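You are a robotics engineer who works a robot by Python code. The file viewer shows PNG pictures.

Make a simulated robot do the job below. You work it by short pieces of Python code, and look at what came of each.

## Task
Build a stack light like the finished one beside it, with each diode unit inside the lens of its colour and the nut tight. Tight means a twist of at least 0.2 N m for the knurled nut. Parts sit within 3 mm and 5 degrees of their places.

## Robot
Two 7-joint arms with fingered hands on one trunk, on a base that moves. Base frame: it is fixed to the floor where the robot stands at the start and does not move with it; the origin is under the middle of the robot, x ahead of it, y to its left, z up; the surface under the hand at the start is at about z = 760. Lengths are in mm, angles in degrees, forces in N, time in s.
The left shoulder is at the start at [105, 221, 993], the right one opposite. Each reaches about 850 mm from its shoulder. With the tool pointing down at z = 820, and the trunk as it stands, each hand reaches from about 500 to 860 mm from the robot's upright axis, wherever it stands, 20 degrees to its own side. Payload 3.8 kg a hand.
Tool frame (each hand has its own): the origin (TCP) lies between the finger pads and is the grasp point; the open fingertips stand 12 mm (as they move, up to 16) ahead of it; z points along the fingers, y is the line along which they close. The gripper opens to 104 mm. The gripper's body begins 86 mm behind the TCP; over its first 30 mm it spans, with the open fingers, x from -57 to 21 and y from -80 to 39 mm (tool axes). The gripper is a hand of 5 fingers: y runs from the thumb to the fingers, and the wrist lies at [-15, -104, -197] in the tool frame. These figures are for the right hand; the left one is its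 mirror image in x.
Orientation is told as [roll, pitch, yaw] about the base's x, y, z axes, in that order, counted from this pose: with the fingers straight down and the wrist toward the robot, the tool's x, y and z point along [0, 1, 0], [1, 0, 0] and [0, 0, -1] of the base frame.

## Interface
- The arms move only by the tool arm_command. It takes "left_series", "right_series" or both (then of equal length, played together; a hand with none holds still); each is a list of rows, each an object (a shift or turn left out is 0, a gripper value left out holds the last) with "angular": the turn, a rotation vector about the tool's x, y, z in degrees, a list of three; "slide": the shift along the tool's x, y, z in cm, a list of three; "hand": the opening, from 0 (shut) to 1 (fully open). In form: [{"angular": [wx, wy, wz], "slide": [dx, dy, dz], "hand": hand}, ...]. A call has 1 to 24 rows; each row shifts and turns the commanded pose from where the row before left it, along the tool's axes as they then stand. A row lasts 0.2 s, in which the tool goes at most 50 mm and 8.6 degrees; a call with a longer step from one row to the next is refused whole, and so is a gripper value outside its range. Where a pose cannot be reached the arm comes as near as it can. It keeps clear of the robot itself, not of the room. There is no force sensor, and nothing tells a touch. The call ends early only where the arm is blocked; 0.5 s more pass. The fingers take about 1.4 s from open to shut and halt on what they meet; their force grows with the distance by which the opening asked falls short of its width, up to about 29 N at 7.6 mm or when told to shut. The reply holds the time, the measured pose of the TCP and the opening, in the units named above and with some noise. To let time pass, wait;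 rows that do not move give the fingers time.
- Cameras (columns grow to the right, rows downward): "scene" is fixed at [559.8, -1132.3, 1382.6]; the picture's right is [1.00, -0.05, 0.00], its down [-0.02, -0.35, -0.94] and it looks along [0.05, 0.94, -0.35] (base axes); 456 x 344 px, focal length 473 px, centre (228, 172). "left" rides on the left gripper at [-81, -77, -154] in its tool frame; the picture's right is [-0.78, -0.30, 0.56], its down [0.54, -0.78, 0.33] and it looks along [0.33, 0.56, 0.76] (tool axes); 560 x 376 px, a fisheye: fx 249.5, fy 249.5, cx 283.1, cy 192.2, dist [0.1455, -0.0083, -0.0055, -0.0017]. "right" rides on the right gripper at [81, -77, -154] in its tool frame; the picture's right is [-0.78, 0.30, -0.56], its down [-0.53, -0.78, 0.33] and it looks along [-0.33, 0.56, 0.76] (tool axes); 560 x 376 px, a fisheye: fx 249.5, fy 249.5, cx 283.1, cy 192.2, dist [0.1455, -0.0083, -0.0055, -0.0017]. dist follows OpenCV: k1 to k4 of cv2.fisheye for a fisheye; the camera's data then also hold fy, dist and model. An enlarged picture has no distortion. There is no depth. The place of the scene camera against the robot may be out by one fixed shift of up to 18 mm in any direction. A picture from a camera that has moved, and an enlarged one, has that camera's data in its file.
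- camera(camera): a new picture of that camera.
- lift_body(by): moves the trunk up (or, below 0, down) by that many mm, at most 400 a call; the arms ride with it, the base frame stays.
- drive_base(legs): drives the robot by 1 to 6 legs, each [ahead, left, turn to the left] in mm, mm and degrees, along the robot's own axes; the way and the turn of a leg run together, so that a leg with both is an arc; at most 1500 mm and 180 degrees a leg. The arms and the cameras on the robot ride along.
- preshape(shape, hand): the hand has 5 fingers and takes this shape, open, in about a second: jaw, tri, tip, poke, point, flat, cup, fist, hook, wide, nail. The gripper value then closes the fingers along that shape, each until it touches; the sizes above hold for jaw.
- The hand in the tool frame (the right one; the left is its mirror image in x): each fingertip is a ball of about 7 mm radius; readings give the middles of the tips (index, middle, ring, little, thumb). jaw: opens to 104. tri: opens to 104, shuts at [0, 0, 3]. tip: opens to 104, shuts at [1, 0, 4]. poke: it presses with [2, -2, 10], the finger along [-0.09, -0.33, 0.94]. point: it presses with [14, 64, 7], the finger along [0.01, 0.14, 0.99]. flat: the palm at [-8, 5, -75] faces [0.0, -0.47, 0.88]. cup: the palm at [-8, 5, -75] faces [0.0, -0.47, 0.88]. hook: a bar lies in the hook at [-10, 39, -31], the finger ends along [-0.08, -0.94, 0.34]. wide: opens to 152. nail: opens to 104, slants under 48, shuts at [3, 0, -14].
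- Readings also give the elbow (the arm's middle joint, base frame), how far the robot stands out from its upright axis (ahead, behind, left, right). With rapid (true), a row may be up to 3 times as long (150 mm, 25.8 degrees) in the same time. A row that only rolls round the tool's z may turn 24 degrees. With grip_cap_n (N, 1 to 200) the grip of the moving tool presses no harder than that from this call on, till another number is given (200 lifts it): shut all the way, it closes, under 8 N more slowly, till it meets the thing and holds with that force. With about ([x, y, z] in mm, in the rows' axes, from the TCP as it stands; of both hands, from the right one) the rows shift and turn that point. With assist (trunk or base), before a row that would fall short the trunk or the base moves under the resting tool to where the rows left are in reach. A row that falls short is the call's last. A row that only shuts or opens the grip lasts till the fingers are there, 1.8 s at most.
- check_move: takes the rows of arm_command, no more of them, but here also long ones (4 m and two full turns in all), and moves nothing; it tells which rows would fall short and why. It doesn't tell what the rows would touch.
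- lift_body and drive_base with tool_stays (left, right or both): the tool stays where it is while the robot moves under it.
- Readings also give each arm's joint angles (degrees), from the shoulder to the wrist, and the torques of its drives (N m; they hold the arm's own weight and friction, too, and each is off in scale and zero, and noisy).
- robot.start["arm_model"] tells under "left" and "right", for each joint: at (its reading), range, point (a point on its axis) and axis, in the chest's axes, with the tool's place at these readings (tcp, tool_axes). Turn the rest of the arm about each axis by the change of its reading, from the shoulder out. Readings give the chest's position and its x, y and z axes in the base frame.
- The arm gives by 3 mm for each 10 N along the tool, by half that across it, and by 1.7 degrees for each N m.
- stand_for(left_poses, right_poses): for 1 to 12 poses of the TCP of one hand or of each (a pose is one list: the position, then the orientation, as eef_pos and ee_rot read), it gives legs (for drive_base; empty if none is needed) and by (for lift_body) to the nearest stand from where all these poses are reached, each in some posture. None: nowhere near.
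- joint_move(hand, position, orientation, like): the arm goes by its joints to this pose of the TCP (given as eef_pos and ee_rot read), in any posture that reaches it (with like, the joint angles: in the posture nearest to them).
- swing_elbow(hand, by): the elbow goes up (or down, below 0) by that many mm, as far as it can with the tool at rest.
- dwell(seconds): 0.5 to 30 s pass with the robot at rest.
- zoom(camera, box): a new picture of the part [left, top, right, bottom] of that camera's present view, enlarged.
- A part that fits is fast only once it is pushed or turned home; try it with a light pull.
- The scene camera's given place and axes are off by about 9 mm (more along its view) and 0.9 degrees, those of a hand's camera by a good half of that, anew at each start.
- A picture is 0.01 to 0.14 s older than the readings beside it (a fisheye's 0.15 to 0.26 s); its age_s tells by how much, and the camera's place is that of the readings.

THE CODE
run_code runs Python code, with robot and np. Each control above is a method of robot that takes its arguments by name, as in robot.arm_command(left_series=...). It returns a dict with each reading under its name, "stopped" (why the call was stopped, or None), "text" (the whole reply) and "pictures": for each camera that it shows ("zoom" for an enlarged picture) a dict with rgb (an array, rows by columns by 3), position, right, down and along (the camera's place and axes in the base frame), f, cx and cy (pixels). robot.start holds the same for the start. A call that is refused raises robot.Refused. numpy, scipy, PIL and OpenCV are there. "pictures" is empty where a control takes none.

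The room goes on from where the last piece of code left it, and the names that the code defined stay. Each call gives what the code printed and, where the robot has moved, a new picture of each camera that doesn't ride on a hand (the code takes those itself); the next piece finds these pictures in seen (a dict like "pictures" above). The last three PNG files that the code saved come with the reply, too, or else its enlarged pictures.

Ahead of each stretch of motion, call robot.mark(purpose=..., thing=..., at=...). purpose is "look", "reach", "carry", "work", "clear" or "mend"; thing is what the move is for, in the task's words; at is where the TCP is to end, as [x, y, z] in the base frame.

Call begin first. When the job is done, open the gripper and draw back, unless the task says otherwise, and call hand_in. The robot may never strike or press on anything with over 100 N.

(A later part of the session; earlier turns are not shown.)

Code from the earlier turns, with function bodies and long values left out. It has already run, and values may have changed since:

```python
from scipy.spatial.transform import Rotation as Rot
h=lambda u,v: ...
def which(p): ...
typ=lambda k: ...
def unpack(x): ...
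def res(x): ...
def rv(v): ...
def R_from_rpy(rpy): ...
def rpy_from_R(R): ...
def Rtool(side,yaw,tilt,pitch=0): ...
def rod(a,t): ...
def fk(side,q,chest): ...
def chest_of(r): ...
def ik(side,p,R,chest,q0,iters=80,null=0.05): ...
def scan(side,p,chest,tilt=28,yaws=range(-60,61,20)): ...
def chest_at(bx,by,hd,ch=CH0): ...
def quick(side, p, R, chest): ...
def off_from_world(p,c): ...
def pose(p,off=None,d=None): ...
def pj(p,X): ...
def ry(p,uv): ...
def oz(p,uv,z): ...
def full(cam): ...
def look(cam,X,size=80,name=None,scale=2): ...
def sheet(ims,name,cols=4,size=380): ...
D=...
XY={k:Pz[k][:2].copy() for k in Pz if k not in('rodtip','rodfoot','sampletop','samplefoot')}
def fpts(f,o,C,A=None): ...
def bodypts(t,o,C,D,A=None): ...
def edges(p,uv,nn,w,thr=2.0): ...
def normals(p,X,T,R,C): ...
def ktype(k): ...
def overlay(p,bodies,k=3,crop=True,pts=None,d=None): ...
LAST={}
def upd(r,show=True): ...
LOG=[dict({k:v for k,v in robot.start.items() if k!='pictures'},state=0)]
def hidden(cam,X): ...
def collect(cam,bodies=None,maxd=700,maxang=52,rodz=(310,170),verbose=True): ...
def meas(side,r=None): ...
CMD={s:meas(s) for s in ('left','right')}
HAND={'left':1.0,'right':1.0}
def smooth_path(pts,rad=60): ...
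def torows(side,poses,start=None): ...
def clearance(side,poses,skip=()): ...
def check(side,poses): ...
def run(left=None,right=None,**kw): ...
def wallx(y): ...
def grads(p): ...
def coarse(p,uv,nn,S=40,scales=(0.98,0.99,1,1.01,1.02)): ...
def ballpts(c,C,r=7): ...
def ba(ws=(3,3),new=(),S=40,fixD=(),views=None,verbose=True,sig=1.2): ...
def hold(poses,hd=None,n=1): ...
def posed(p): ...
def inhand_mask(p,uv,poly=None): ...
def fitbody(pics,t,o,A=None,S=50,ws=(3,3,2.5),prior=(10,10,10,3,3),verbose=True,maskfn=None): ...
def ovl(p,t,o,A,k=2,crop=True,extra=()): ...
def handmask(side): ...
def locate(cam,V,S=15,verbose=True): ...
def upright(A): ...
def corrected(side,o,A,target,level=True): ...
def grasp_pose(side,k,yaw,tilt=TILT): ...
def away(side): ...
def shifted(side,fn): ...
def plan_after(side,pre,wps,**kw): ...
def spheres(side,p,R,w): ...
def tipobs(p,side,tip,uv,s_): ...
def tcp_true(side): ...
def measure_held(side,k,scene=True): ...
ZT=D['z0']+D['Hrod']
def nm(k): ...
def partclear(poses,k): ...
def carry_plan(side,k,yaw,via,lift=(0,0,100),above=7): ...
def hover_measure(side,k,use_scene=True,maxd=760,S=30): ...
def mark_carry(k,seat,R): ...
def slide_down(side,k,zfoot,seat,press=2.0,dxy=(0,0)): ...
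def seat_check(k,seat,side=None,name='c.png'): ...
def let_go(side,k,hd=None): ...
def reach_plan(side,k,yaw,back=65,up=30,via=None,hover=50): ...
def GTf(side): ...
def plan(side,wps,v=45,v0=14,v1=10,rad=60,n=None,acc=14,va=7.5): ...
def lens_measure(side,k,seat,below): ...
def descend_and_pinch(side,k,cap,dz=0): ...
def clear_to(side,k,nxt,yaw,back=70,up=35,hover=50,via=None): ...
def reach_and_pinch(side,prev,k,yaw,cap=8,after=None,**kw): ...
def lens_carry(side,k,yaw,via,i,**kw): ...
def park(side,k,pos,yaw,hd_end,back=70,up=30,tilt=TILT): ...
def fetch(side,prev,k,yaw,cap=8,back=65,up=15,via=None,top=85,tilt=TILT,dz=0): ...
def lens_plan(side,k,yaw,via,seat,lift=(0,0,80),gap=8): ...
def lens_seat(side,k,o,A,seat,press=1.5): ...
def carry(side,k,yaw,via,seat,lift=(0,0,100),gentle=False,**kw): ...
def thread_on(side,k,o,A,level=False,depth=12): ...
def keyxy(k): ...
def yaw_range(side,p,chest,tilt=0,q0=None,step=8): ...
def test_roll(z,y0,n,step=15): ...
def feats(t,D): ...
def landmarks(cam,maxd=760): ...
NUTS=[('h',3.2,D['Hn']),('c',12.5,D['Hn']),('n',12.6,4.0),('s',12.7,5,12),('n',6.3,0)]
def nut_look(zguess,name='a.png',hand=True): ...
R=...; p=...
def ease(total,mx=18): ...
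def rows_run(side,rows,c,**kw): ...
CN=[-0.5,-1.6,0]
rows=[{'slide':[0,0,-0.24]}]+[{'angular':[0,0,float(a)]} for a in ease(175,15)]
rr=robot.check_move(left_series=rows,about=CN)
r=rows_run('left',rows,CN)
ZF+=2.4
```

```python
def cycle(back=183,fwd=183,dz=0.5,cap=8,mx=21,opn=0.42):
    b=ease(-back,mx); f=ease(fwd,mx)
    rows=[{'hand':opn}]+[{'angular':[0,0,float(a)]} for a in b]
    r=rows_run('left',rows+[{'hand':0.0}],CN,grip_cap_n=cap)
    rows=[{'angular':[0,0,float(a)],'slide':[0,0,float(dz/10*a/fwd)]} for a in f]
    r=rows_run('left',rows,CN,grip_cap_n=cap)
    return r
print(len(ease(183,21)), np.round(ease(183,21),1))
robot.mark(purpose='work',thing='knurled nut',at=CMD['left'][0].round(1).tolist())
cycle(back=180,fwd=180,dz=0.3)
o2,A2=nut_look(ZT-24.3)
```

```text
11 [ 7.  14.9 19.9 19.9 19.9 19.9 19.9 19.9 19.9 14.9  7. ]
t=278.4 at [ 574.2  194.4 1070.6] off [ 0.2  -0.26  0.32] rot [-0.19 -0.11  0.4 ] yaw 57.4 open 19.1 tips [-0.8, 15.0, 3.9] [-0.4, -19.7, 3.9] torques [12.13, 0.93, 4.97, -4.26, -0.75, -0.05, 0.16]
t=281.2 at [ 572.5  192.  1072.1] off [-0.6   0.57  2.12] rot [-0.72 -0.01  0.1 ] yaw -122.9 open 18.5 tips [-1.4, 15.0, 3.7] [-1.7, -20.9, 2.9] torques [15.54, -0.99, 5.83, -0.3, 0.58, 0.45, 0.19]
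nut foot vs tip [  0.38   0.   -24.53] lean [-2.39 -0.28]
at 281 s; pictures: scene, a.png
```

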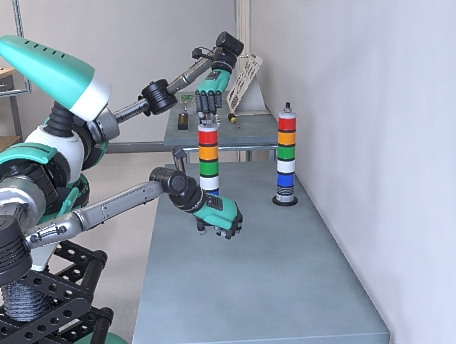

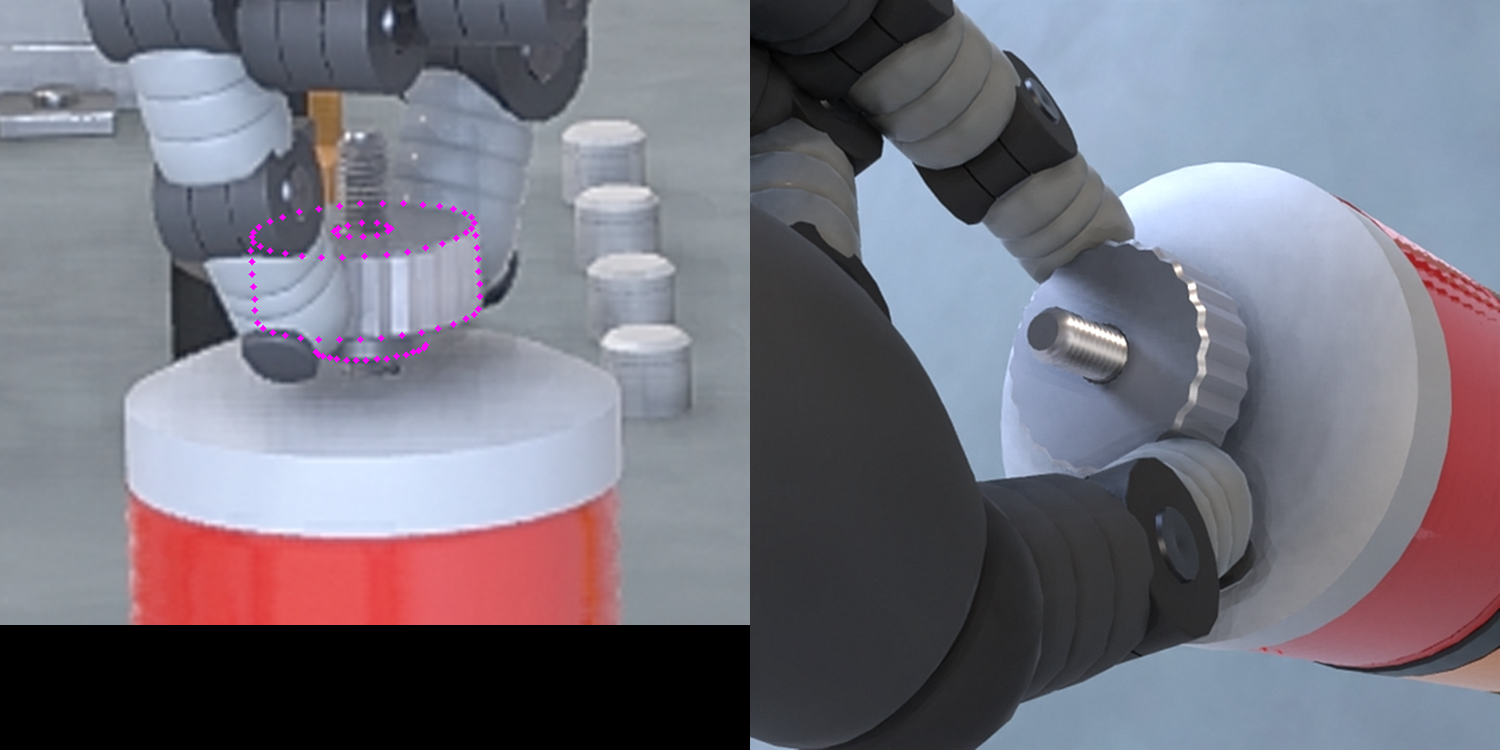

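```python
pr=look('right',np.r_[XY['rod'],D['z0']+15],130)
ps=look('scene',np.r_[823.1,315.2,D['z0']+20],130)
pb=look('scene',np.r_[XY['rod'],D['z0']+20],130)
f=full('right')
ims=[x['rgb'] for x in (pr,ps,pb,f) if x is not None]
sheet(ims,'a.png',2,700)
BASE0=pr
```

```text
at 281 s; pictures: a.png
```

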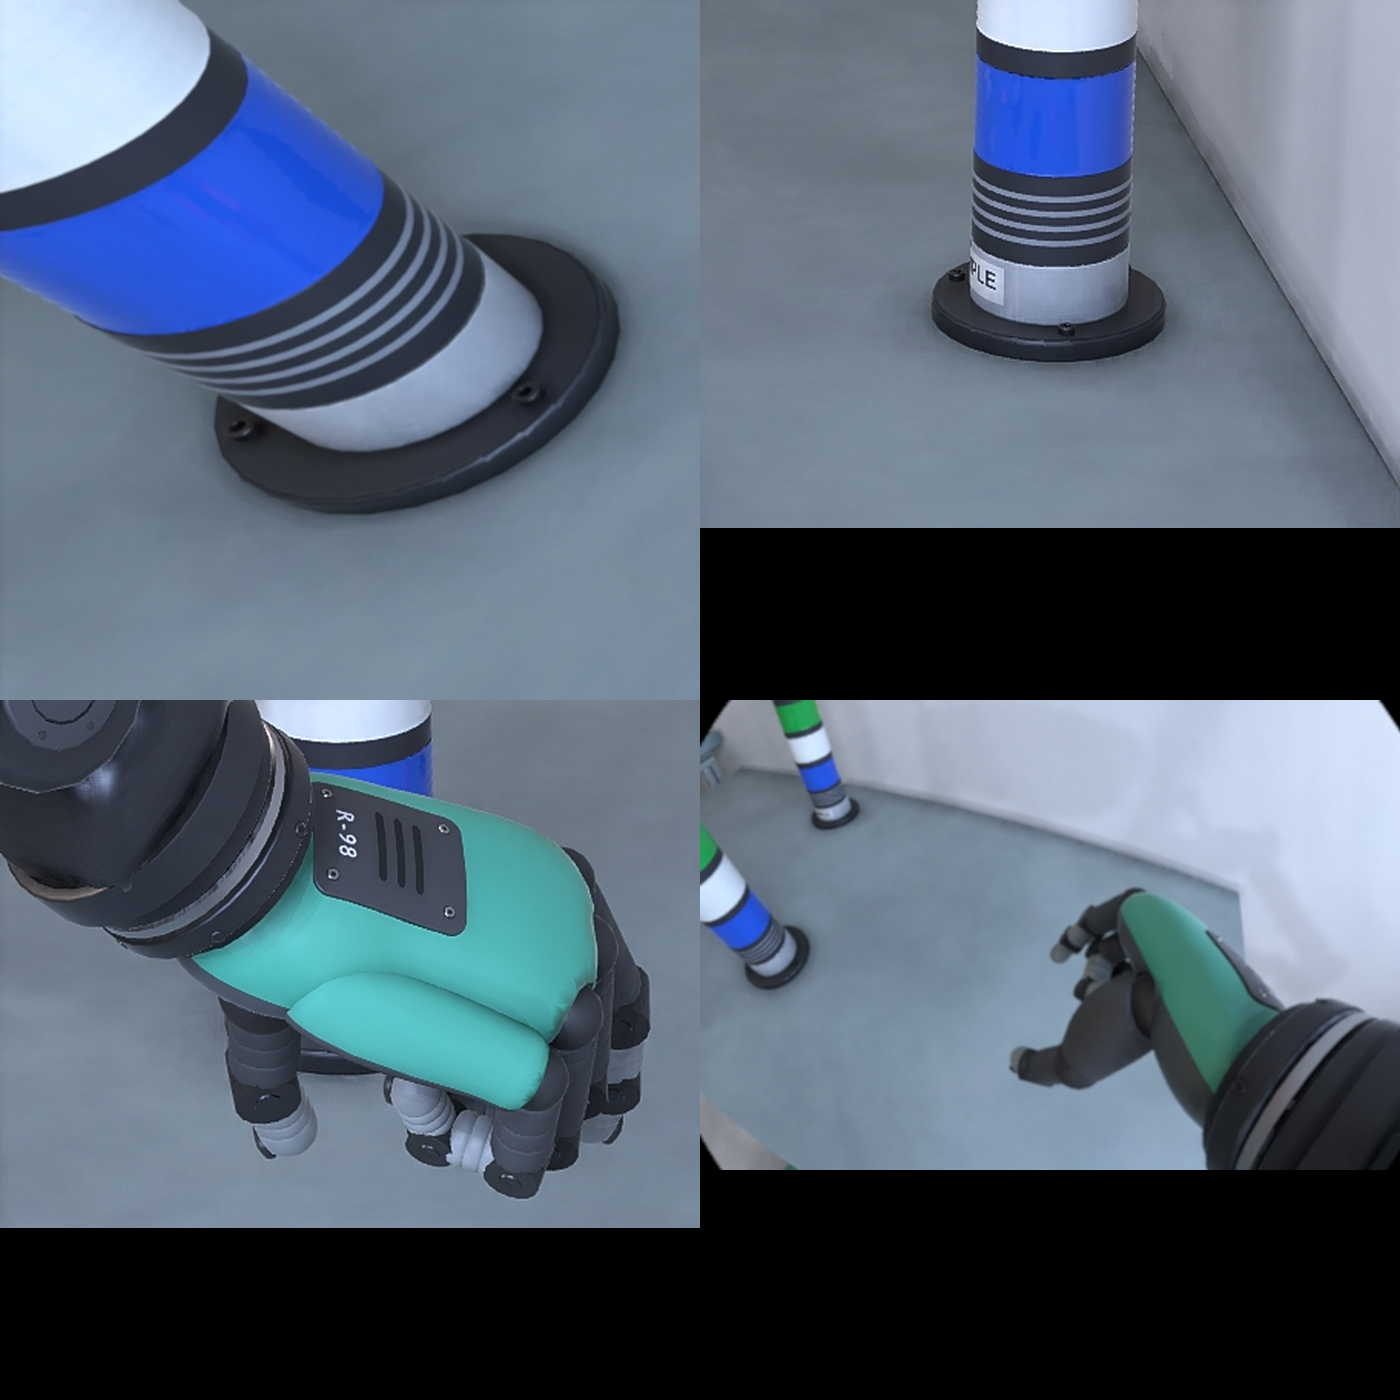

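```python
zg=-24.6
for i in range(3):
    cycle(back=180,fwd=180,dz=0.3)
    o2,A2=nut_look(ZT+zg-0.5); zg=o2[2]-ZT
    if zg<-26.7: break
```

```text
t=287.4 at [ 574.5  194.1 1070.4] off [ 0.5  -0.56  0.42] rot [ 0.08 -0.05  0.2 ] yaw 57.2 open 16.9 tips [1.1, 16.2, 4.0] [-0.4, -19.8, 2.6] torques [11.15, -0.19, 5.37, -4.25, -0.51, 0.24, 0.15]
t=290.3 at [ 574.8  191.  1071. ] off [ 1.7  -0.43  1.32] rot [-0.58  0.02 -0.1 ] yaw -123.1 open 18.0 tips [-0.9, 14.8, 4.7] [-0.4, -19.8, 2.6] torques [15.45, -0.44, 6.46, -0.72, 0.84, 1.01, 0.09]
nut foot vs tip [  0.15   0.   -24.79] lean [-0.82 -0.46]
t=295.9 at [ 574.8  194.8 1070.9] off [0.8  0.14 1.22] rot [-0.14 -0.03  0.3 ] yaw 57.3 open 18.7 tips [0.1, 15.9, 4.1] [-0.4, -19.8, 2.6] torques [12.6, 0.26, 5.67, -3.94, -0.42, 0.02, 0.11]
t=298.6 at [ 573.4  189.6 1070.9] off [ 0.3  -1.83  1.52] rot [-0.8   0.04  0.2 ] yaw -122.8 open 18.7 tips [-0.4, 13.3, 4.3] [-0.9, -21.0, 2.8] torques [15.07, -0.69, 5.67, -0.01, 0.27, 1.05, 0.04]
nut foot vs tip [  0.06  -0.   -25.46] lean [-1.19  0.1 ]
t=304.2 at [ 574.3  193.9 1069.9] off [ 0.3  -0.76  0.52] rot [-0.3  -0.28  0.  ] yaw 57.0 open 20.6 tips [-0.5, 17.4, 4.1] [-0.4, -18.9, 3.0] torques [12.54, 0.49, 5.06, -4.37, -0.72, -0.21, 0.12]
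t=306.8 at [ 574.1  191.2 1071.6] off [ 1.   -0.23  2.52] rot [-0.47 -0.17  0.3 ] yaw -122.7 open 21.8 tips [-1.2, 16.2, 3.7] [-2.2, -20.6, 2.2] torques [16.06, -1.2, 6.53, -0.56, 0.72, 1.14, 0.07]
nut foot vs tip [ -0.09  -0.   -25.77] lean [-0.31 -0.25]
at 307 s; pictures: scene, a.png
```

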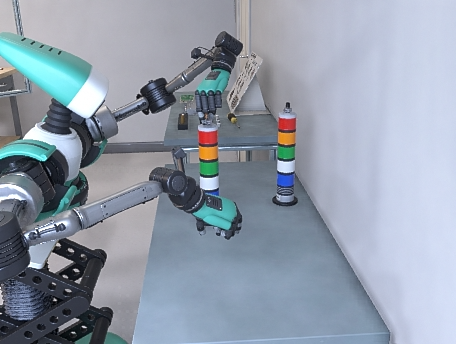

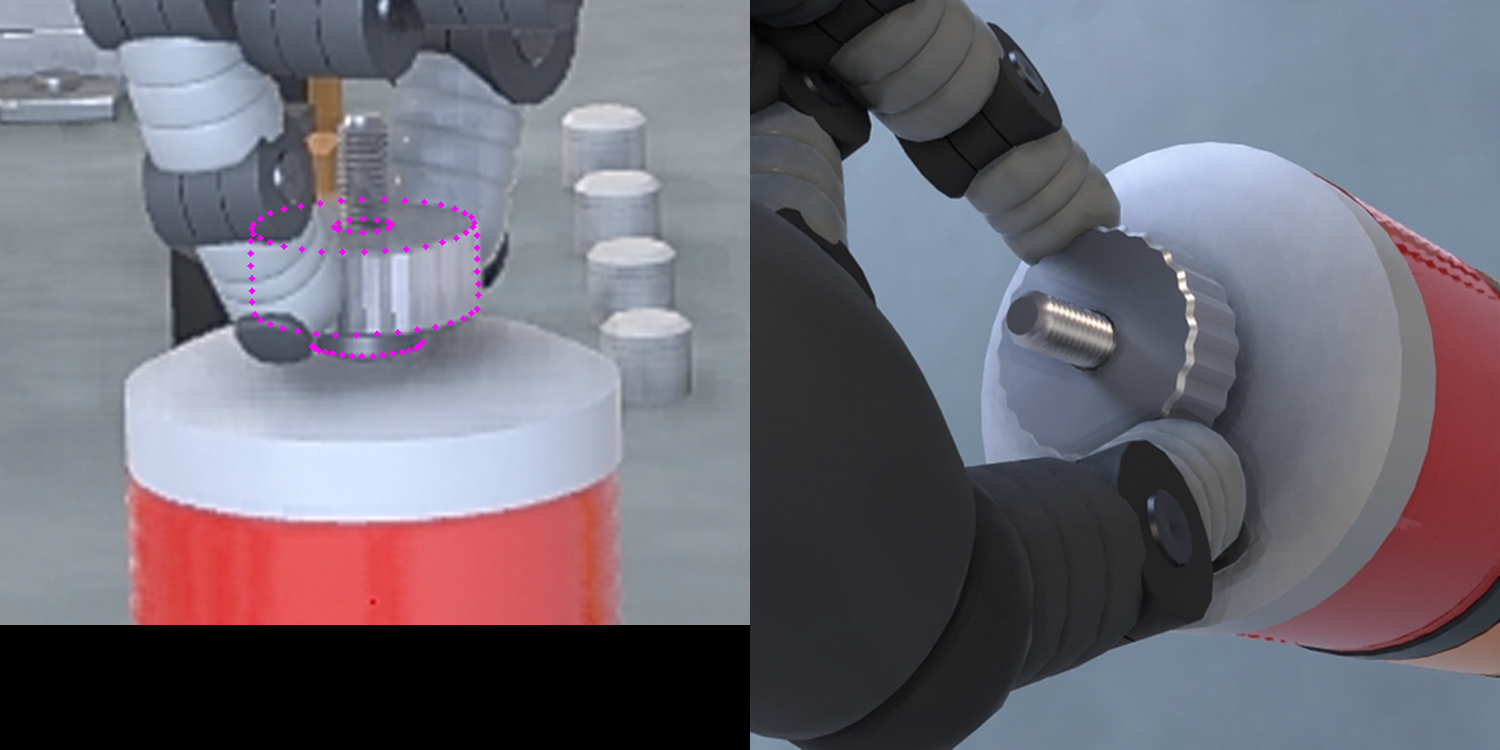

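```python
for i in range(2):
    cycle(back=180,fwd=180,dz=0.3)
    o2,A2=nut_look(ZT+zg-0.5); zg=o2[2]-ZT
    if zg<-26.9: break
print(CMD['left'][0])
am=robot.start['arm_model']['left']; print(am)
```

```text
t=312.5 at [ 573.6  193.4 1069.5] off [-0.4  -1.26  0.42] rot [-0.33 -0.14 -0.1 ] yaw 56.9 open 21.8 tips [0.2, 17.1, 4.9] [-0.3, -19.6, 3.1] torques [12.47, 1.86, 4.86, -4.59, -1.21, -0.38, 0.17]
t=315.3 at [ 572.8  191.2 1069.5] off [-0.3  -0.23  0.72] rot [-0.36 -0.01  0.5 ] yaw -122.5 open 22.7 tips [-0.7, 17.2, 4.7] [-1.7, -19.0, 3.5] torques [16.4, -2.35, 6.57, -0.44, 0.86, 1.35, 0.08]
nut foot vs tip [ -0.27   0.   -26.37] lean [-0.7  -0.16]
t=321.2 at [ 575.5  192.4 1070.7] off [ 1.5  -2.26  1.92] rot [-0.11 -0.17 -0.  ] yaw 57.0 open 22.1 tips [-0.3, 16.7, 4.3] [0.4, -19.5, 3.3] torques [12.0, 0.93, 5.07, -4.14, -0.74, -0.23, 0.14]
t=324.0 at [ 572.9  191.9 1071.3] off [-0.2   0.47  2.82] rot [-0.44 -0.31  0.3 ] yaw -122.7 open 22.5 tips [-1.4, 16.0, 3.3] [-0.9, -19.1, 2.9] torques [15.63, -1.8, 6.34, -0.69, 0.47, 1.16, -0.01]
nut foot vs tip [  0.43  -0.   -27.05] lean [-2.12 -0.12]
[ 573.1   191.43 1068.48]
{'at': [169.6, 61.78, -85.6, 85.76, 99.78, -115.17, 26.59], 'range': [[-66.0, 170.0], [-23.0, 147.0], [-147.0, 147.0], [2.0, 144.0], [-164.0, 164.0], [-115.0, 115.0], [-172.0, 172.0]], 'point': [[39.6, 152.0, 0.2], [39.6, 221.0, 0.2], [47.1, 298.2, 40.9], [66.9, 464.4, 162.0], [78.6, 448.9, 269.3], [98.5, 358.6, 472.2], [144.4, 358.5, 442.0]], 'axis': [[0.0, -1.0, -0.0001], [-0.9836, 0.0, 0.1803], [-0.0852, -0.8811, -0.4651], [0.9929, -0.0362, -0.1132], [-0.089, 0.405, -0.91], [-0.2463, -0.8942, -0.3739], [-0.8356, 0.0005, 0.5493]], 'slides': [False, False, False, False, False, False, False], 'tcp': [263.2, 343.5, 321.7], 'tool_axes': [[0.0005, 1.0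, -0.0001], [0.9416, -0.0004, 0.3368], [0.3368, -0.0003, -0.9416]]}
at 324 s; pictures: scene, a.png
```

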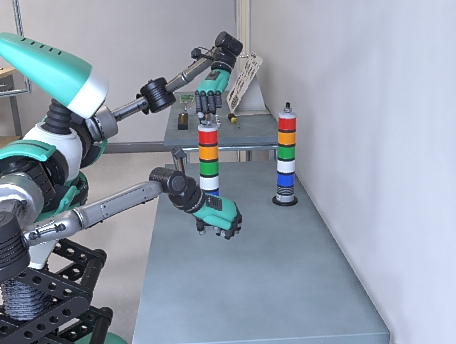

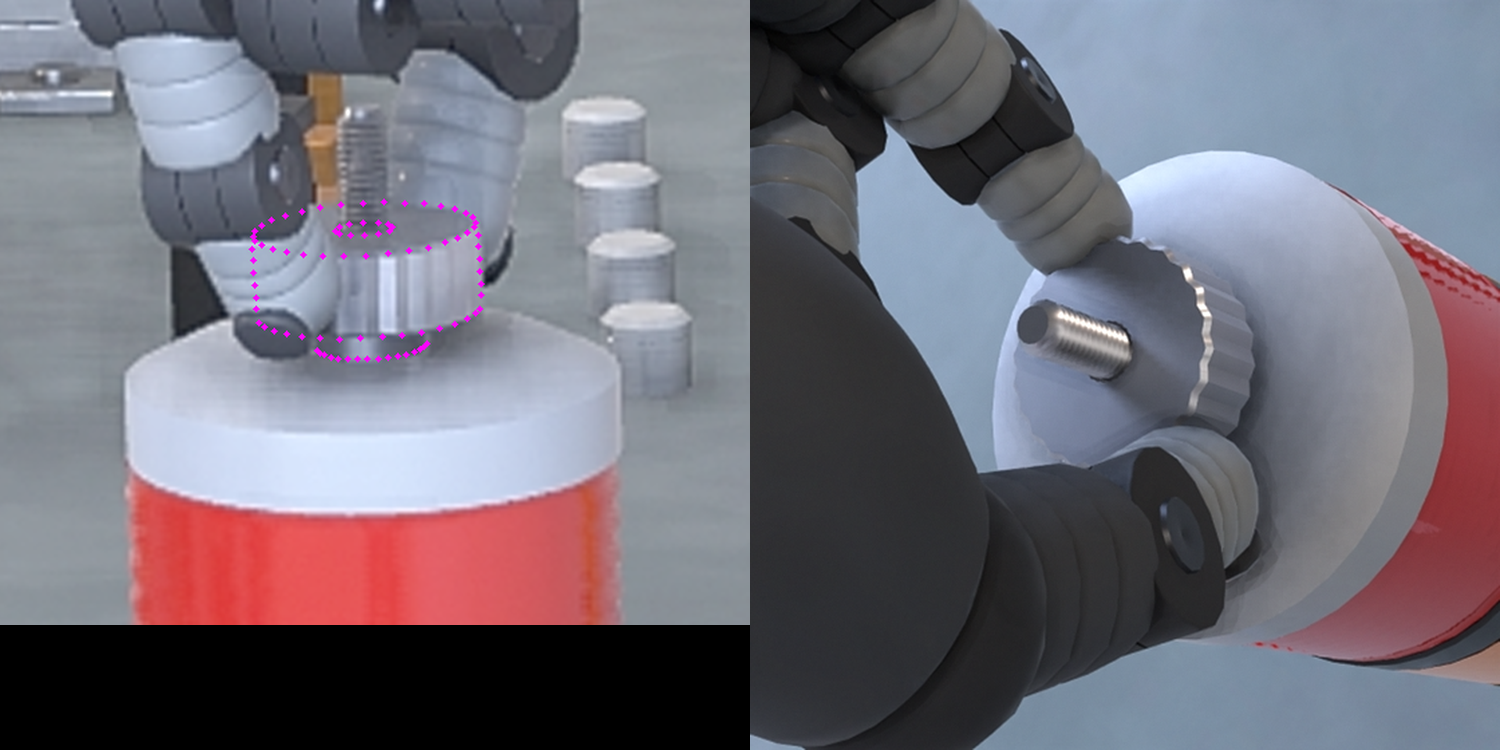

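```python
r=robot.camera(camera='left'); print(r.keys()); 
def avg(n=20):
    T=[];Q=[];P=[];Y=[];TP=[]
    for i in range(n):
        r=robot.camera(camera='scene')
        if 'left_joint torques' not in r: return None
        T.append(r['left_joint torques']);Q.append(r['left_joint angles']);P.append(r['left_eef_pos']);Y.append(r['left_ee_rot']);TP.append(np.array(r['left_fingertips'])[[0,4]])
    return dict(T=np.mean(T,0),sT=np.std(T,0),Q=np.mean(Q,0),P=np.mean(P,0),sP=np.std(P,0),Y=np.mean(Y,0),sY=np.std(Y,0),tips=np.mean(TP,0),t=r['time_s'],chest=(r['chest position'],r['chest axes']))
B=avg(8); print(B)
```

```text
dict_keys(['stopped', 'text', 'taken', 'pictures'])
None
at 324 s; pictures: none, as the robot has not moved
```

```python
def jac(r,side='left'):
    am=robot.start['arm_model'][side]; q=np.array(r[side+'_joint angles'])-np.array(am['at'])
    P=[np.array(x,float) for x in am['point']]; Ax=[np.array(x,float) for x in am['axis']]; tcp=np.array(am['tcp'],float); TA=np.array(am['tool_axes'],float).T
    for i in range(7):
        Q=rv(Ax[i]*q[i])
        for j in range(i+1,7): P[j]=P[i]+Q@(P[j]-P[i]); Ax[j]=Q@Ax[j]
        tcp=P[i]+Q@(tcp-P[i]); TA=Q@TA
    c=tcp+TA@np.array([-0.5,-1.6,4.0])
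    return np.array([np.r_[TA.T@np.cross(Ax[i],c-P[i])/1000,TA.T@Ax[i]] for i in range(7)])
print(np.round(jac(LAST),3))
def knurl(size=45):
    p,R=CMD['left']; f=full('left')
    return robot.zoom(camera='left',box=KB)['pictures']['zoom']['rgb']
f=full('left'); uv=pj(f,np.r_[XY['rod'],ZT-17])[0]; KB=[float(uv[0]-42),float(uv[1]-32),float(uv[0]+42),float(uv[1]+32)]
k0=knurl()
b=ease(-180,21); fw=ease(180,21)
rA=rows_run('left',[{'hand':0.42}]+[{'angular':[0,0,float(a)]} for a in b]+[{'hand':0.0}],CN,grip_cap_n=8); k1=knurl()
rB=rows_run('left',[{'angular':[0,0,float(a)],'slide':[0,0,float(0.03*a/180)]} for a in fw],CN,grip_cap_n=8); k2=knurl()
o2,A2=nut_look(ZT-27.4)
sheet([k1,k2],'b.png',2,750)
```

```text
[[-0.05  0.04 -0.4   0.54  0.84  0.01]
 [-0.12 -0.4  -0.04 -0.26  0.17 -0.95]
 [-0.02  0.09 -0.31 -0.41  0.87  0.27]
 [-0.11  0.21  0.07  0.52 -0.03  0.86]
 [-0.09  0.16 -0.09 -0.85 -0.17  0.51]
 [ 0.2   0.1  -0.04 -0.46  0.71 -0.54]
 [-0.04  0.01 -0.01  0.   -0.6  -0.8 ]]
t=329.5 at [ 573.6  192.9 1069.7] off [-0.4  -1.76  1.22] rot [-0.11  0.19  0.2 ] yaw 57.2 open 21.7 tips [-1.1, 16.9, 4.0] [0.4, -17.7, 2.4] torques [12.0, 0.93, 4.63, -4.61, -0.96, -0.25, 0.16]
t=332.1 at [ 574.5  191.5 1070.1] off [1.4  0.07 1.92] rot [-0.47 -0.17  0.2 ] yaw -122.8 open 22.2 tips [0.2, 17.2, 3.5] [-2.0, -18.5, 2.4] torques [15.04, -2.87, 6.03, -0.03, 0.93, 1.27, -0.04]
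nut foot vs tip [  0.12  -0.   -27.34] lean [-1.55  0.1 ]
at 332 s; pictures: scene, a.png, b.png
```

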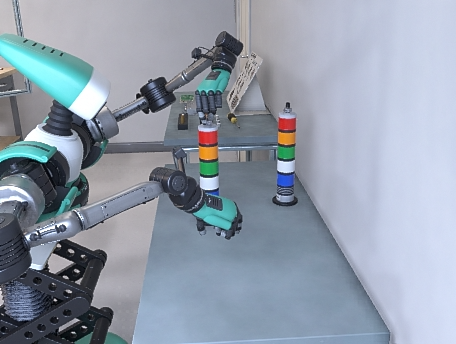

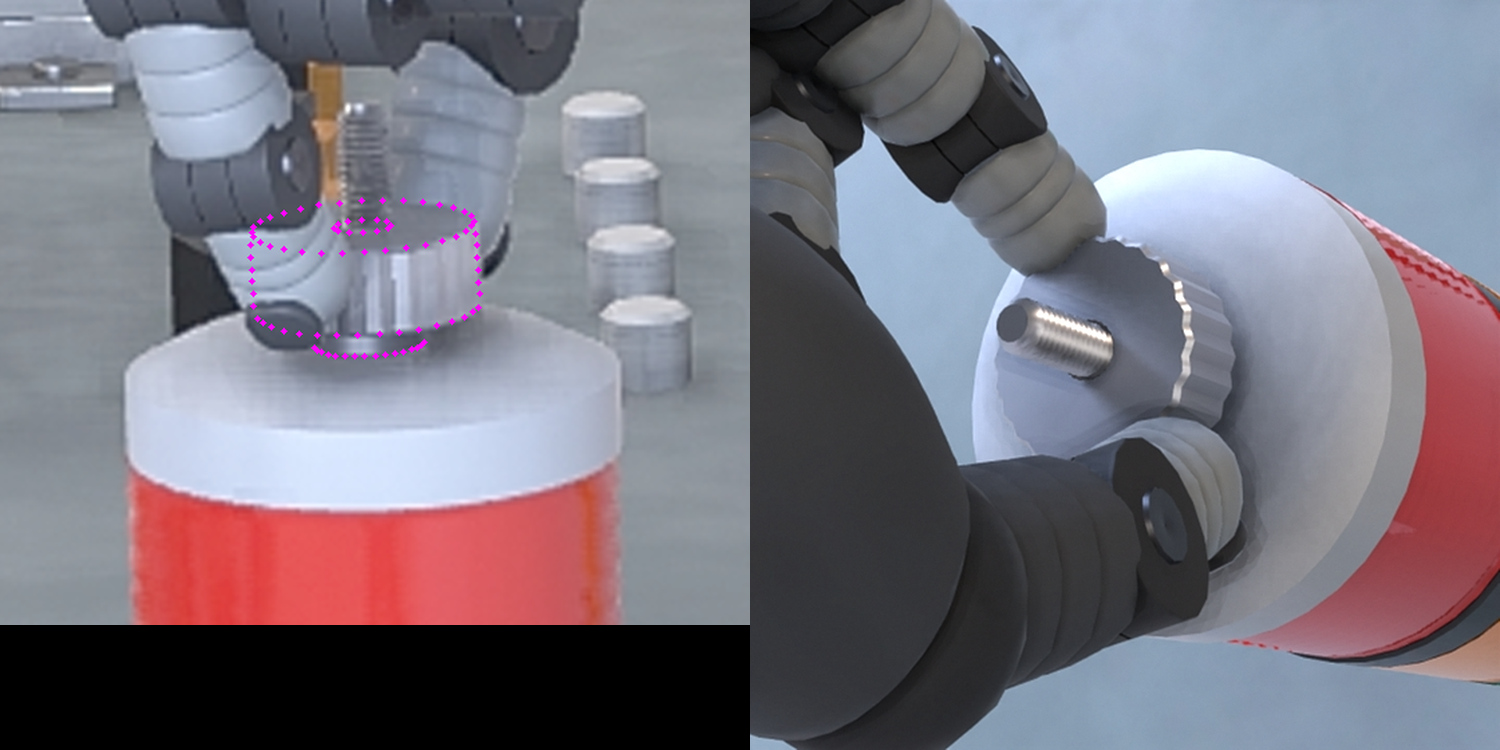

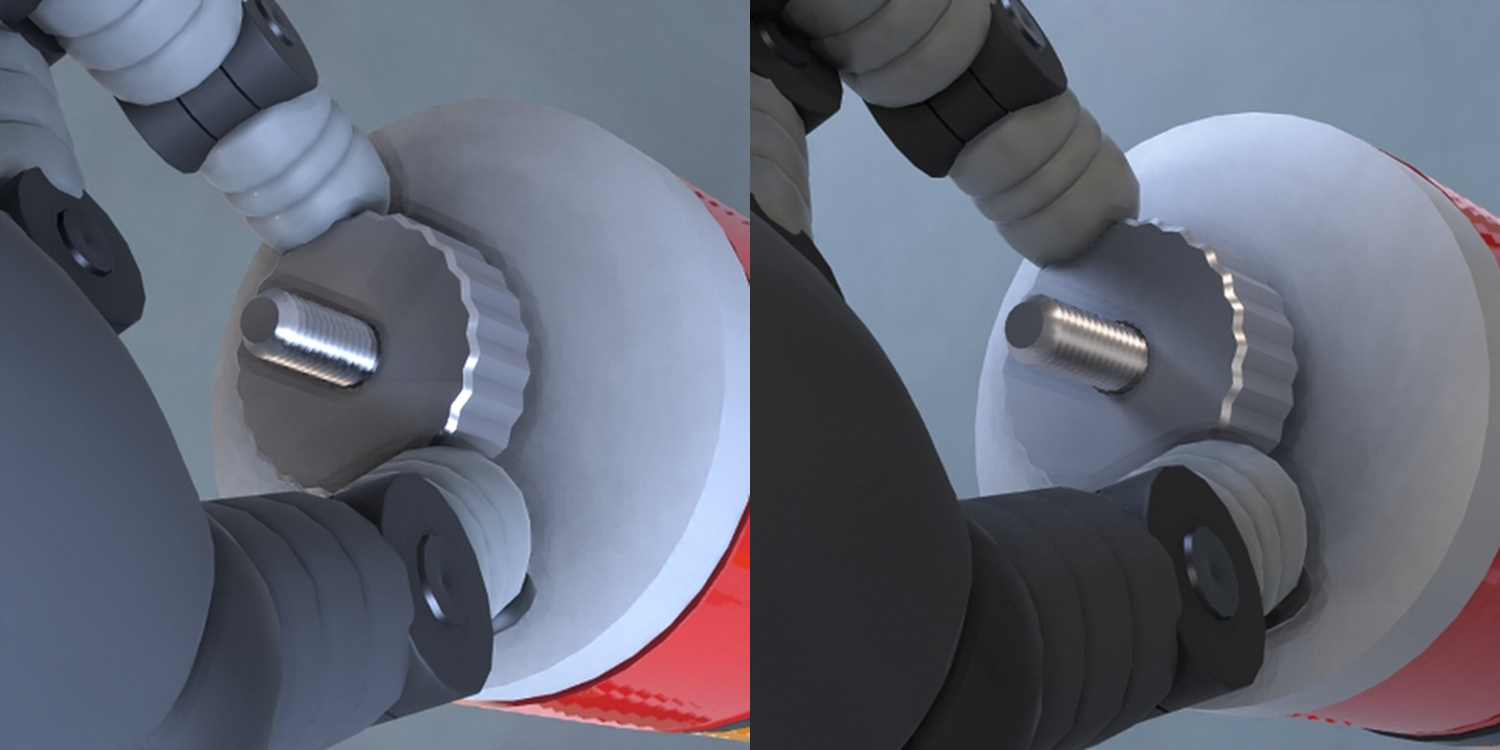

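```python
b=ease(-180,21)
rA=rows_run('left',[{'hand':0.42}]+[{'angular':[0,0,float(a)],'slide':[0,0,float(-0.2*a/180)]} for a in b]+[{'hand':0.0},{'hand':0.0}],CN,grip_cap_n=20); KS=[knurl()]
def seg(total,cap=20):
    w=np.array([0.2,0.3,0.3,0.2]) if total>25 else np.array([0.3,0.4,0.3])
    r=rows_run('left',[{'angular':[0,0,float(total*a)]} for a in w],CN,grip_cap_n=cap); KS.append(knurl()); return r
r=seg(45)
sheet(KS,'b.png',2,750)
```

```text
t=337.9 at [ 573.8  194.7 1067.7] off [-0.2   0.04  1.52] rot [-0.17  0.11  0.1 ] yaw 57.1 open 21.4 tips [-3.0, 15.6, 3.4] [-1.1, -17.5, 1.7] torques [12.64, 0.6, 5.1, -4.91, -1.16, 0.2, 0.23]
t=339.2 at [ 575.4  191.4 1068.4] off [ 0.39 -2.46  2.22] rot [-0.1  -0.02 -0.1 ] yaw 11.9 open 20.5 tips [-3.5, 13.8, 3.4] [-3.7, -16.8, 2.9] torques [10.74, 0.23, 5.37, -4.69, -1.43, -0.29, 0.03]
at 339 s; pictures: scene, b.png
```

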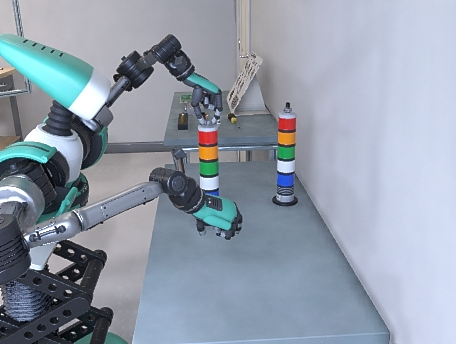

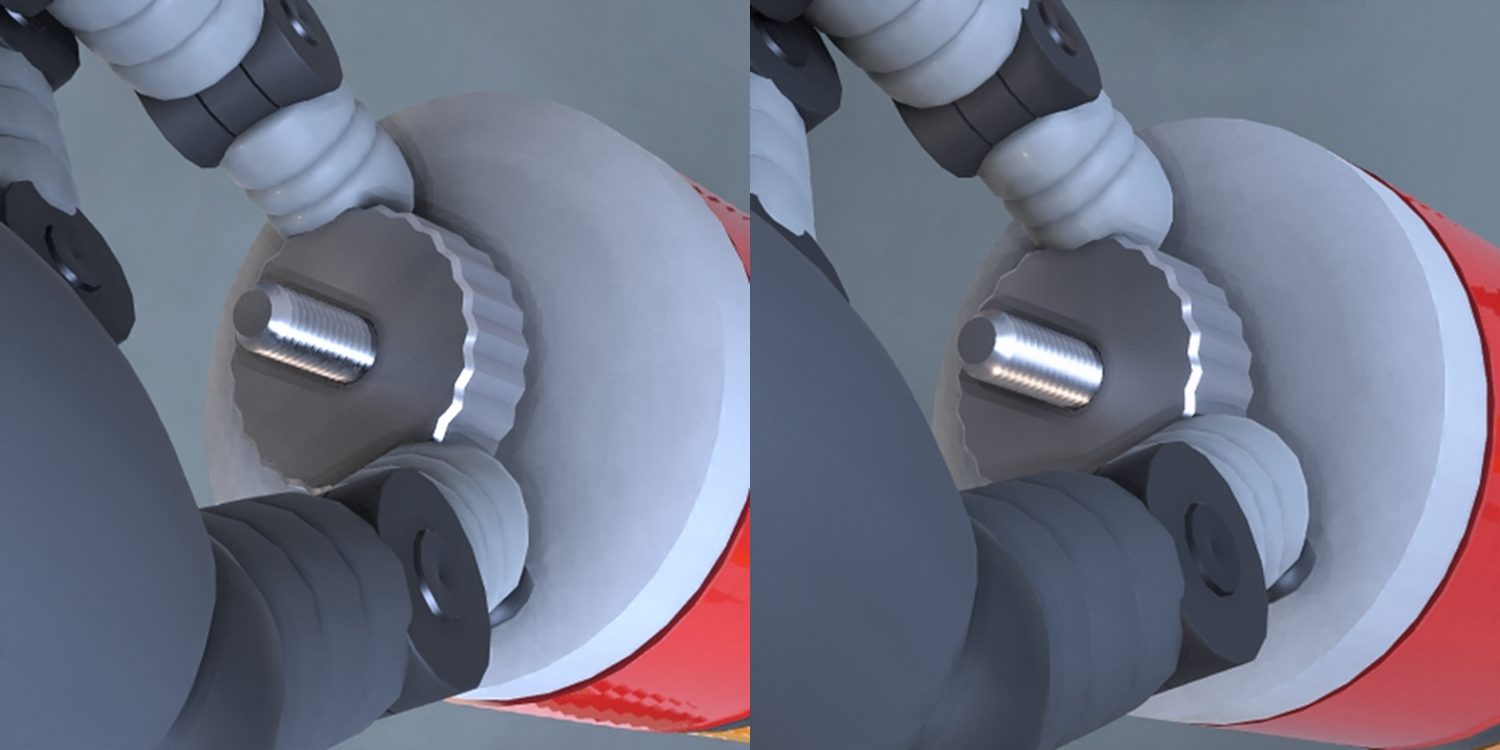

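```python
def chain(r,side='left'):
    am=robot.start['arm_model'][side]; q=np.array(r[side+'_joint angles'])-np.array(am['at'])
    P=[np.array(x,float) for x in am['point']]; Ax=[np.array(x,float) for x in am['axis']]; Rs=[]; Racc=np.eye(3)
    for i in range(7):
        Q=rv(Ax[i]*q[i]); Racc=Q@Racc; Rs.append(Racc)
        for j in range(i+1,7): P[j]=P[i]+Q@(P[j]-P[i]); Ax[j]=Q@Ax[j]
    g=np.array(r['chest axes'])@np.array([0,0,1.0])
    return P,Ax,Rs,g
def regs(r,i):
    P,Ax,Rs,g=chain(r); x=[1.0]
    for j in range(i,7):
        for k in range(3): x.append(Ax[i]@np.cross(Rs[j][:,k],g))
    return x
LG=[r for r in LOG if 'left_joint torques' in r]; print(len(LG))
Qs=np.array([r['left_joint angles'] for r in LG]); Ts=np.array([r['left_joint torques'] for r in LG]); tm=np.array([r['time_s'] for r in LG])
sg=np.zeros_like(Qs); last=np.zeros(7)
for n in range(1,len(LG)):
    d=Qs[n]-Qs[n-1]; last=np.where(abs(d)>1.0,np.sign(d),last); sg[n]=last
use=tm<262
GM={}
for i in range(7):
    X=np.array([regs(r,i)+[sg[n,i]] for n,r in enumerate(LG)]); w=use.astype(float)
    for it in range(10):
        c=np.linalg.solve((X*w[:,None]).T@X+1e-3*np.eye(X.shape[1]),(X*w[:,None]).T@Ts[:,i]); res=Ts[:,i]-X@c; s=1.48*np.median(abs(res[use])); w=use/(1+(res/(2*s))**2)
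    GM[i]=(c,s); print(i+1,'sd',round(s,3),'friction',round(c[-1],3),'late residuals',np.round(res[tm>=262],2))
print(tm[tm>=262])
```

```text
117
1 sd 0.221 friction -0.077 late residuals [-2.02 -1.45 -0.96 -1.55 -1.73 -1.91 -1.96 -4.07 -6.   -1.52 -6.1  -2.5  -6.28 -1.14 -6.6  -1.25 -5.61 -1.27 -5.25 -1.73 -5.99 -1.76 -6.55 -1.15 -0.93]
2 sd 0.277 friction -0.019 late residuals [ 1.38  1.15  1.13  1.2   1.28  1.14 -0.06  0.09 -1.97  1.01 -2.46 -0.11 -1.89  0.3  -2.13  0.44 -2.58  1.86 -3.72  0.95 -3.18  0.96 -4.31  0.54  1.61]
3 sd 0.127 friction 0.011 late residuals [ 2.43  2.39  2.19  2.27  2.41  2.14  2.54  1.44 -0.58  2.35 -0.75  2.77 -0.13  3.02 -0.94  2.35 -0.11  2.17 -0.07  2.4  -0.31  1.98 -0.59  2.39  0.88]
4 sd 0.148 friction -0.044 late residuals [-0.87 -1.   -1.05 -0.79 -0.45 -0.42 -0.88  0.49  0.61 -0.9   0.86 -0.86  0.39 -0.59  1.12 -1.11  0.53 -1.26  0.67 -0.79  0.43 -1.29  1.18 -1.65 -0.82]
5 sd 0.031 friction -0.006 late residuals [-0.52 -0.44 -0.45 -0.52 -0.48 -0.49 -0.41  0.24 -0.75 -0.63 -0.57 -0.39 -0.31 -0.3  -0.88 -0.61 -0.43 -1.1  -0.29 -0.62 -0.68 -0.85 -0.23 -1.05 -0.85]
6 sd 0.037 friction -0.011 late residuals [ 0.16  0.15  0.17  0.26  0.23  0.36  0.68  0.58  0.61  0.29  0.33  0.58  0.89  0.37  0.93  0.14  1.03 -0.03  1.24  0.12  1.05  0.1   1.17  0.56 -0.53]
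7 sd 0.026 friction -0.005 late residuals [-0.02  0.02 -0.    0.04 -0.    0.07  0.1  -0.05 -0.1   0.03  0.05  0.02 -0.05 -0.02 -0.1  -0.01 -0.07  0.04 -0.06  0.01 -0.15  0.03 -0.18  0.1  -0.11]
[263.2 264.7 265.6 266.4 267.1 267.9 268.8 269.5 272.9 278.4 281.2 287.4 290.3 295.9 298.6 304.2 306.8 312.5 315.3 321.2 324.  329.5 332.1 337.9 339.2]
at 339 s; pictures: none, as the robot has not moved
```

```python
def nut_in_tool(name='a.png'):
    pa=look('left',np.r_[XY['rod'],ZT-18],70)
    LM=locate('left',landmarks('left',760)); tt,Rr=tcp_true('left')
    print('rod axis at the knurl in the tool',Rr.T@(np.r_[XY['rod'],ZT-18.5]-tt),'tcp true',tt,'cmd',CMD['left'][0])
    o,A=fitbody([pa],NUTS,np.r_[XY['rod'],ZT-27.4],None,maskfn=handmask('left'),S=25,prior=(5,5,0.2,0.5,0.5),verbose=False)
    print('nut in the tool',Rr.T@(o+[0,0,9]-tt),'world',o-np.r_[XY['rod'],ZT])
    sheet([ovl(pa,NUTS,o,A,crop=False),look('scene',np.r_[XY['rod'],ZT-20],60)['rgb']],name,2,750)
    return Rr.T@(o+[0,0,9]-tt)
try: c=nut_in_tool()
except Exception as e:
    import traceback; traceback.print_exc()
```

```text
locate left ['sample', 'flange', 'top'] [-1.86  3.22 -1.27  0.04  0.05  0.34] sd [0.27 0.26 0.21] med 0.38
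rod axis at the knurl in the tool [0.4  0.72 3.42] tcp true [ 573.42  193.25 1067.2 ] cmd [ 575.01  193.86 1066.18]
nut in the tool [ 2.64 -0.91  3.35] world [ -2.07   1.84 -27.43]
at 339 s; pictures: a.png
```

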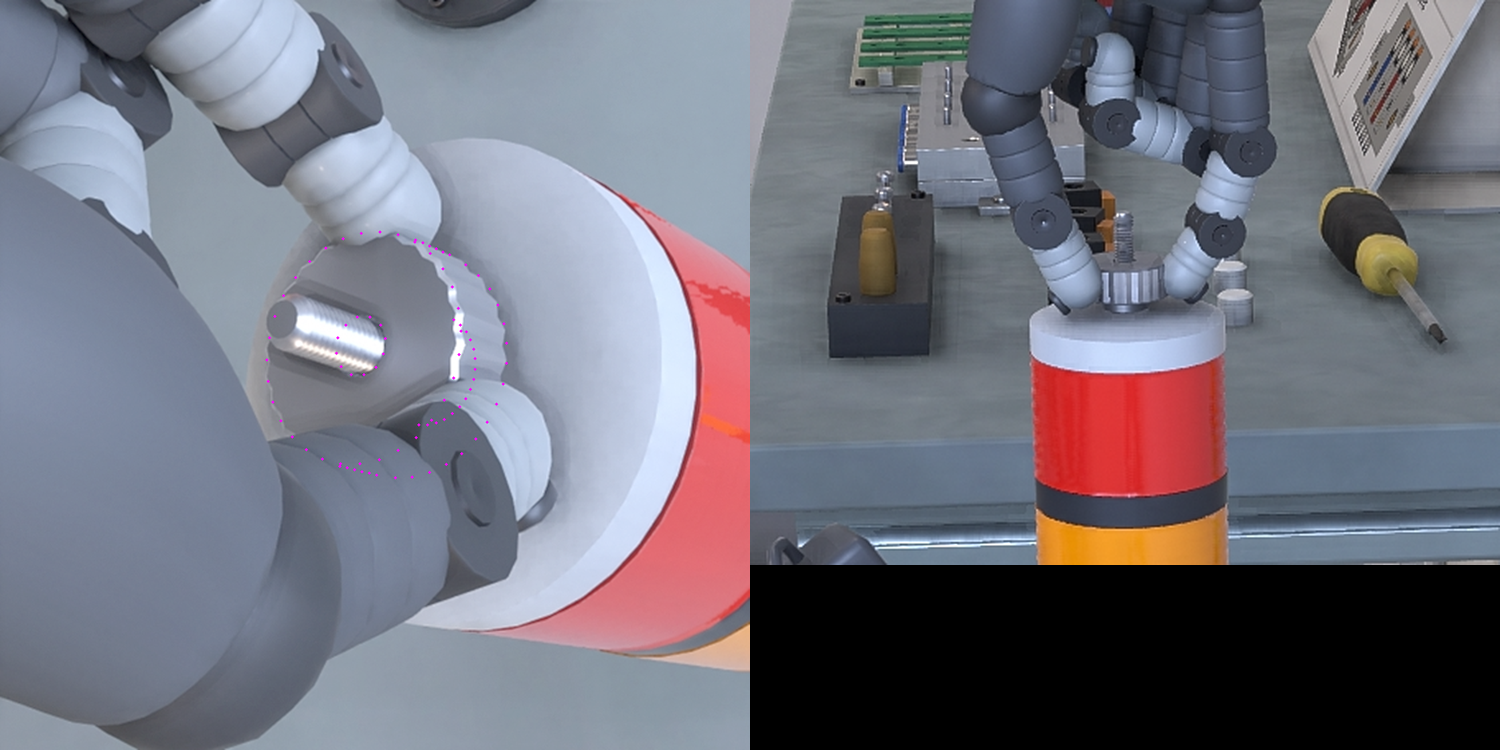

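```python
from scipy.optimize import least_squares
def Gmat(r):
    P,Ax,Rs,g=chain(r); G=np.zeros((7,21))
    for i in range(7):
        for j in range(i,7):
            for k in range(3): G[i,3*j+k]=Ax[i]@np.cross(Rs[j][:,k],g)
    return G
Gs=np.array([Gmat(r) for r in LG]); use=tm<266.5
SD=np.array([.25,.28,.14,.15,.035,.04,.027])
def pred(x,G): return (G@x[:21])*x[21:28]+x[28:35]
def rs(x): return np.r_[((pred(x,Gs[use])-Ts[use])/SD).ravel(),x[:21]/100,(x[21:28]-1)/0.05]
sol=least_squares(rs,np.r_[np.zeros(21),np.ones(7),np.zeros(7)],loss='soft_l1'); XG=sol.x
res=Ts-pred(XG,Gs); print('scale',XG[21:28],'off',XG[28:]); print('mad',1.48*np.median(abs(res[use]),0))
def wrench(r,show=True):
    e=(np.array(r['left_joint torques'])-pred(XG,Gmat(r)))/XG[21:28]; J=jac(r)
    pr=np.array([30,30,30,0.08,0.08,1.0]); W=1/np.array([.35,.35,.2,.2,.045,.05,.028])
    Hh=(J*W[:,None]).T@(J*W[:,None])+np.diag(1/pr**2); w=np.linalg.solve(Hh,(J*W[:,None]).T@(e*W))
    if show: print(f"t={r['time_s']} yaw {r['left_ee_rot'][2]:7.1f} F {np.round(w[:3],1)} twist {w[5]:.2f} +- {np.sqrt(np.linalg.inv(Hh)[5,5]):.2f}  res {np.round(e,2)}")
    return w
for r in LG:
    if r['time_s']>255: wrench(r)
```

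```text
scale [1.03 1.   0.98 0.97 0.99 1.02 1.  ] off [ 1.62 -0.14  0.17  0.52  0.11  0.11  0.14]
mad [0.27 0.27 0.14 0.15 0.03 0.04 0.03]
t=255.6 yaw    -9.9 F [-0.2  0.1 -0.1] twist -0.03 +- 0.05  res [ 0.01 -0.34  0.07 -0.02  0.02  0.    0.03]
t=257.5 yaw    -9.9 F [-0.3  1.6  1.8] twist -0.07 +- 0.05  res [-0.6  -0.46 -0.34 -0.27 -0.07  0.07  0.06]
t=259.6 yaw    -9.9 F [ 0.  -0.2 -0.4] twist 0.01 +- 0.05  res [ 0.17  0.05  0.1   0.07 -0.01 -0.01 -0.01]
t=263.2 yaw    52.3 F [-0.   0.2  0.1] twist 0.04 +- 0.05  res [-0.42 -0.09  0.15  0.12 -0.06 -0.01 -0.03]
t=264.7 yaw    52.1 F [ 0.  -0.3 -0.4] twist -0.02 +- 0.05  res [ 0.14 -0.14  0.09 -0.14  0.03 -0.02  0.01]
t=265.6 yaw    52.1 F [ 0.1 -0.1 -0.4] twist 0.00 +- 0.05  res [ 0.62 -0.09 -0.12 -0.21  0.02 -0.01 -0.01]
t=266.4 yaw    52.1 F [-0.4  0.1  0.1] twist -0.01 +- 0.05  res [ 0.05  0.05 -0.04  0.04 -0.04  0.08  0.03]
t=267.1 yaw    52.1 F [ 0.  -0.1  0.4] twist 0.04 +- 0.05  res [-0.12  0.21  0.08  0.36 -0.    0.05 -0.01]
t=267.9 yaw    52.1 F [-0.6  0.   1. ] twist -0.03 +- 0.05  res [-0.28  0.04 -0.17  0.32 -0.01  0.15  0.06]
t=268.8 yaw    52.1 F [-2.1 -1.2  0.4] twist -0.06 +- 0.05  res [-0.33 -1.07  0.23 -0.16  0.07  0.46  0.09]
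t=269.5 yaw    52.1 F [-0.5 -1.3  5.6] twist 0.02 +- 0.05  res [-2.38 -0.89 -0.89  1.23  0.73  0.36 -0.06]
t=272.9 yaw  -122.9 F [ 2.  -1.2 -0.5] twist 0.02 +- 0.05  res [ 0.24  0.11 -0.02 -0.42 -0.33  0.26 -0.1 ]
t=278.4 yaw    57.4 F [-0.4  0.1 -0.2] twist 0.01 +- 0.05  res [ 0.33 -0.03 -0.06 -0.02 -0.09  0.09  0.02]
t=281.2 yaw  -122.9 F [ 0.1 -0.2  0.3] twist -0.06 +- 0.05  res [ 0.14 -0.33 -0.21 -0.12 -0.14 -0.02  0.05]
t=287.4 yaw    57.2 F [-1.4 -1.5  0.5] twist -0.00 +- 0.05  res [-0.62 -1.18  0.36  0.01  0.16  0.37  0.01]
t=290.3 yaw  -123.1 F [ 2.1  0.1 -1.6] twist -0.01 +- 0.05  res [-0.01  0.18  0.44 -0.62  0.12  0.53 -0.05]
t=295.9 yaw    57.3 F [ 0.1 -2.  -0.7] twist 0.02 +- 0.05  res [ 0.71 -0.7   0.61  0.28  0.24  0.16 -0.03]
t=298.6 yaw  -122.8 F [2.9 0.1 1.3] twist -0.06 +- 0.05  res [-0.34 -0.04 -0.4   0.16 -0.46  0.57 -0.1 ]
t=304.2 yaw    57.0 F [ 0.1  0.1 -0.7] twist 0.01 +- 0.05  res [ 0.6  -0.44 -0.09 -0.24 -0.06 -0.07 -0.02]
t=306.8 yaw  -122.7 F [ 2.8  0.5 -1.7] twist -0.01 +- 0.05  res [ 0.61 -0.54  0.44 -0.4  -0.    0.66 -0.07]
t=312.5 yaw    56.9 F [-0.   2.4 -1.4] twist 0.04 +- 0.05  res [ 0.57  0.93 -0.26 -0.42 -0.55 -0.23  0.03]
t=315.3 yaw  -122.5 F [ 3.4  1.9 -1.7] twist -0.01 +- 0.05  res [ 0.95 -1.67  0.47 -0.22  0.14  0.87 -0.06]
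t=321.2 yaw    57.0 F [ 0.2  0.3 -0.2] twist 0.00 +- 0.05  res [ 0.13 -0.03 -0.02  0.06 -0.08 -0.09 -0.  ]
t=324.0 yaw  -122.7 F [ 3.7  0.1 -0.8] twist 0.05 +- 0.05  res [ 0.22 -1.11  0.23 -0.47 -0.26  0.68 -0.15]
t=329.5 yaw    57.2 F [-0.4  1.5 -0.2] twist -0.01 +- 0.05  res [ 0.09 -0.03 -0.47 -0.43 -0.3  -0.1   0.02]
t=332.1 yaw  -122.8 F [3.2 3.  0.8] twist 0.13 +- 0.05  res [-0.29 -2.15 -0.07  0.36  0.2   0.8  -0.18]
t=337.9 yaw    57.1 F [-2.4  0.9 -1.3] twist 0.01 +- 0.05  res [ 0.69 -0.31 -0.06 -0.8  -0.51  0.34  0.09]
t=339.2 yaw    11.9 F [ 3.1  2.2 -0.7] twist 0.02 +- 0.05  res [-0.25  1.17 -0.44 -0.75 -0.68 -0.59 -0.11]
at 339 s; pictures: none, as the robot has not moved
```

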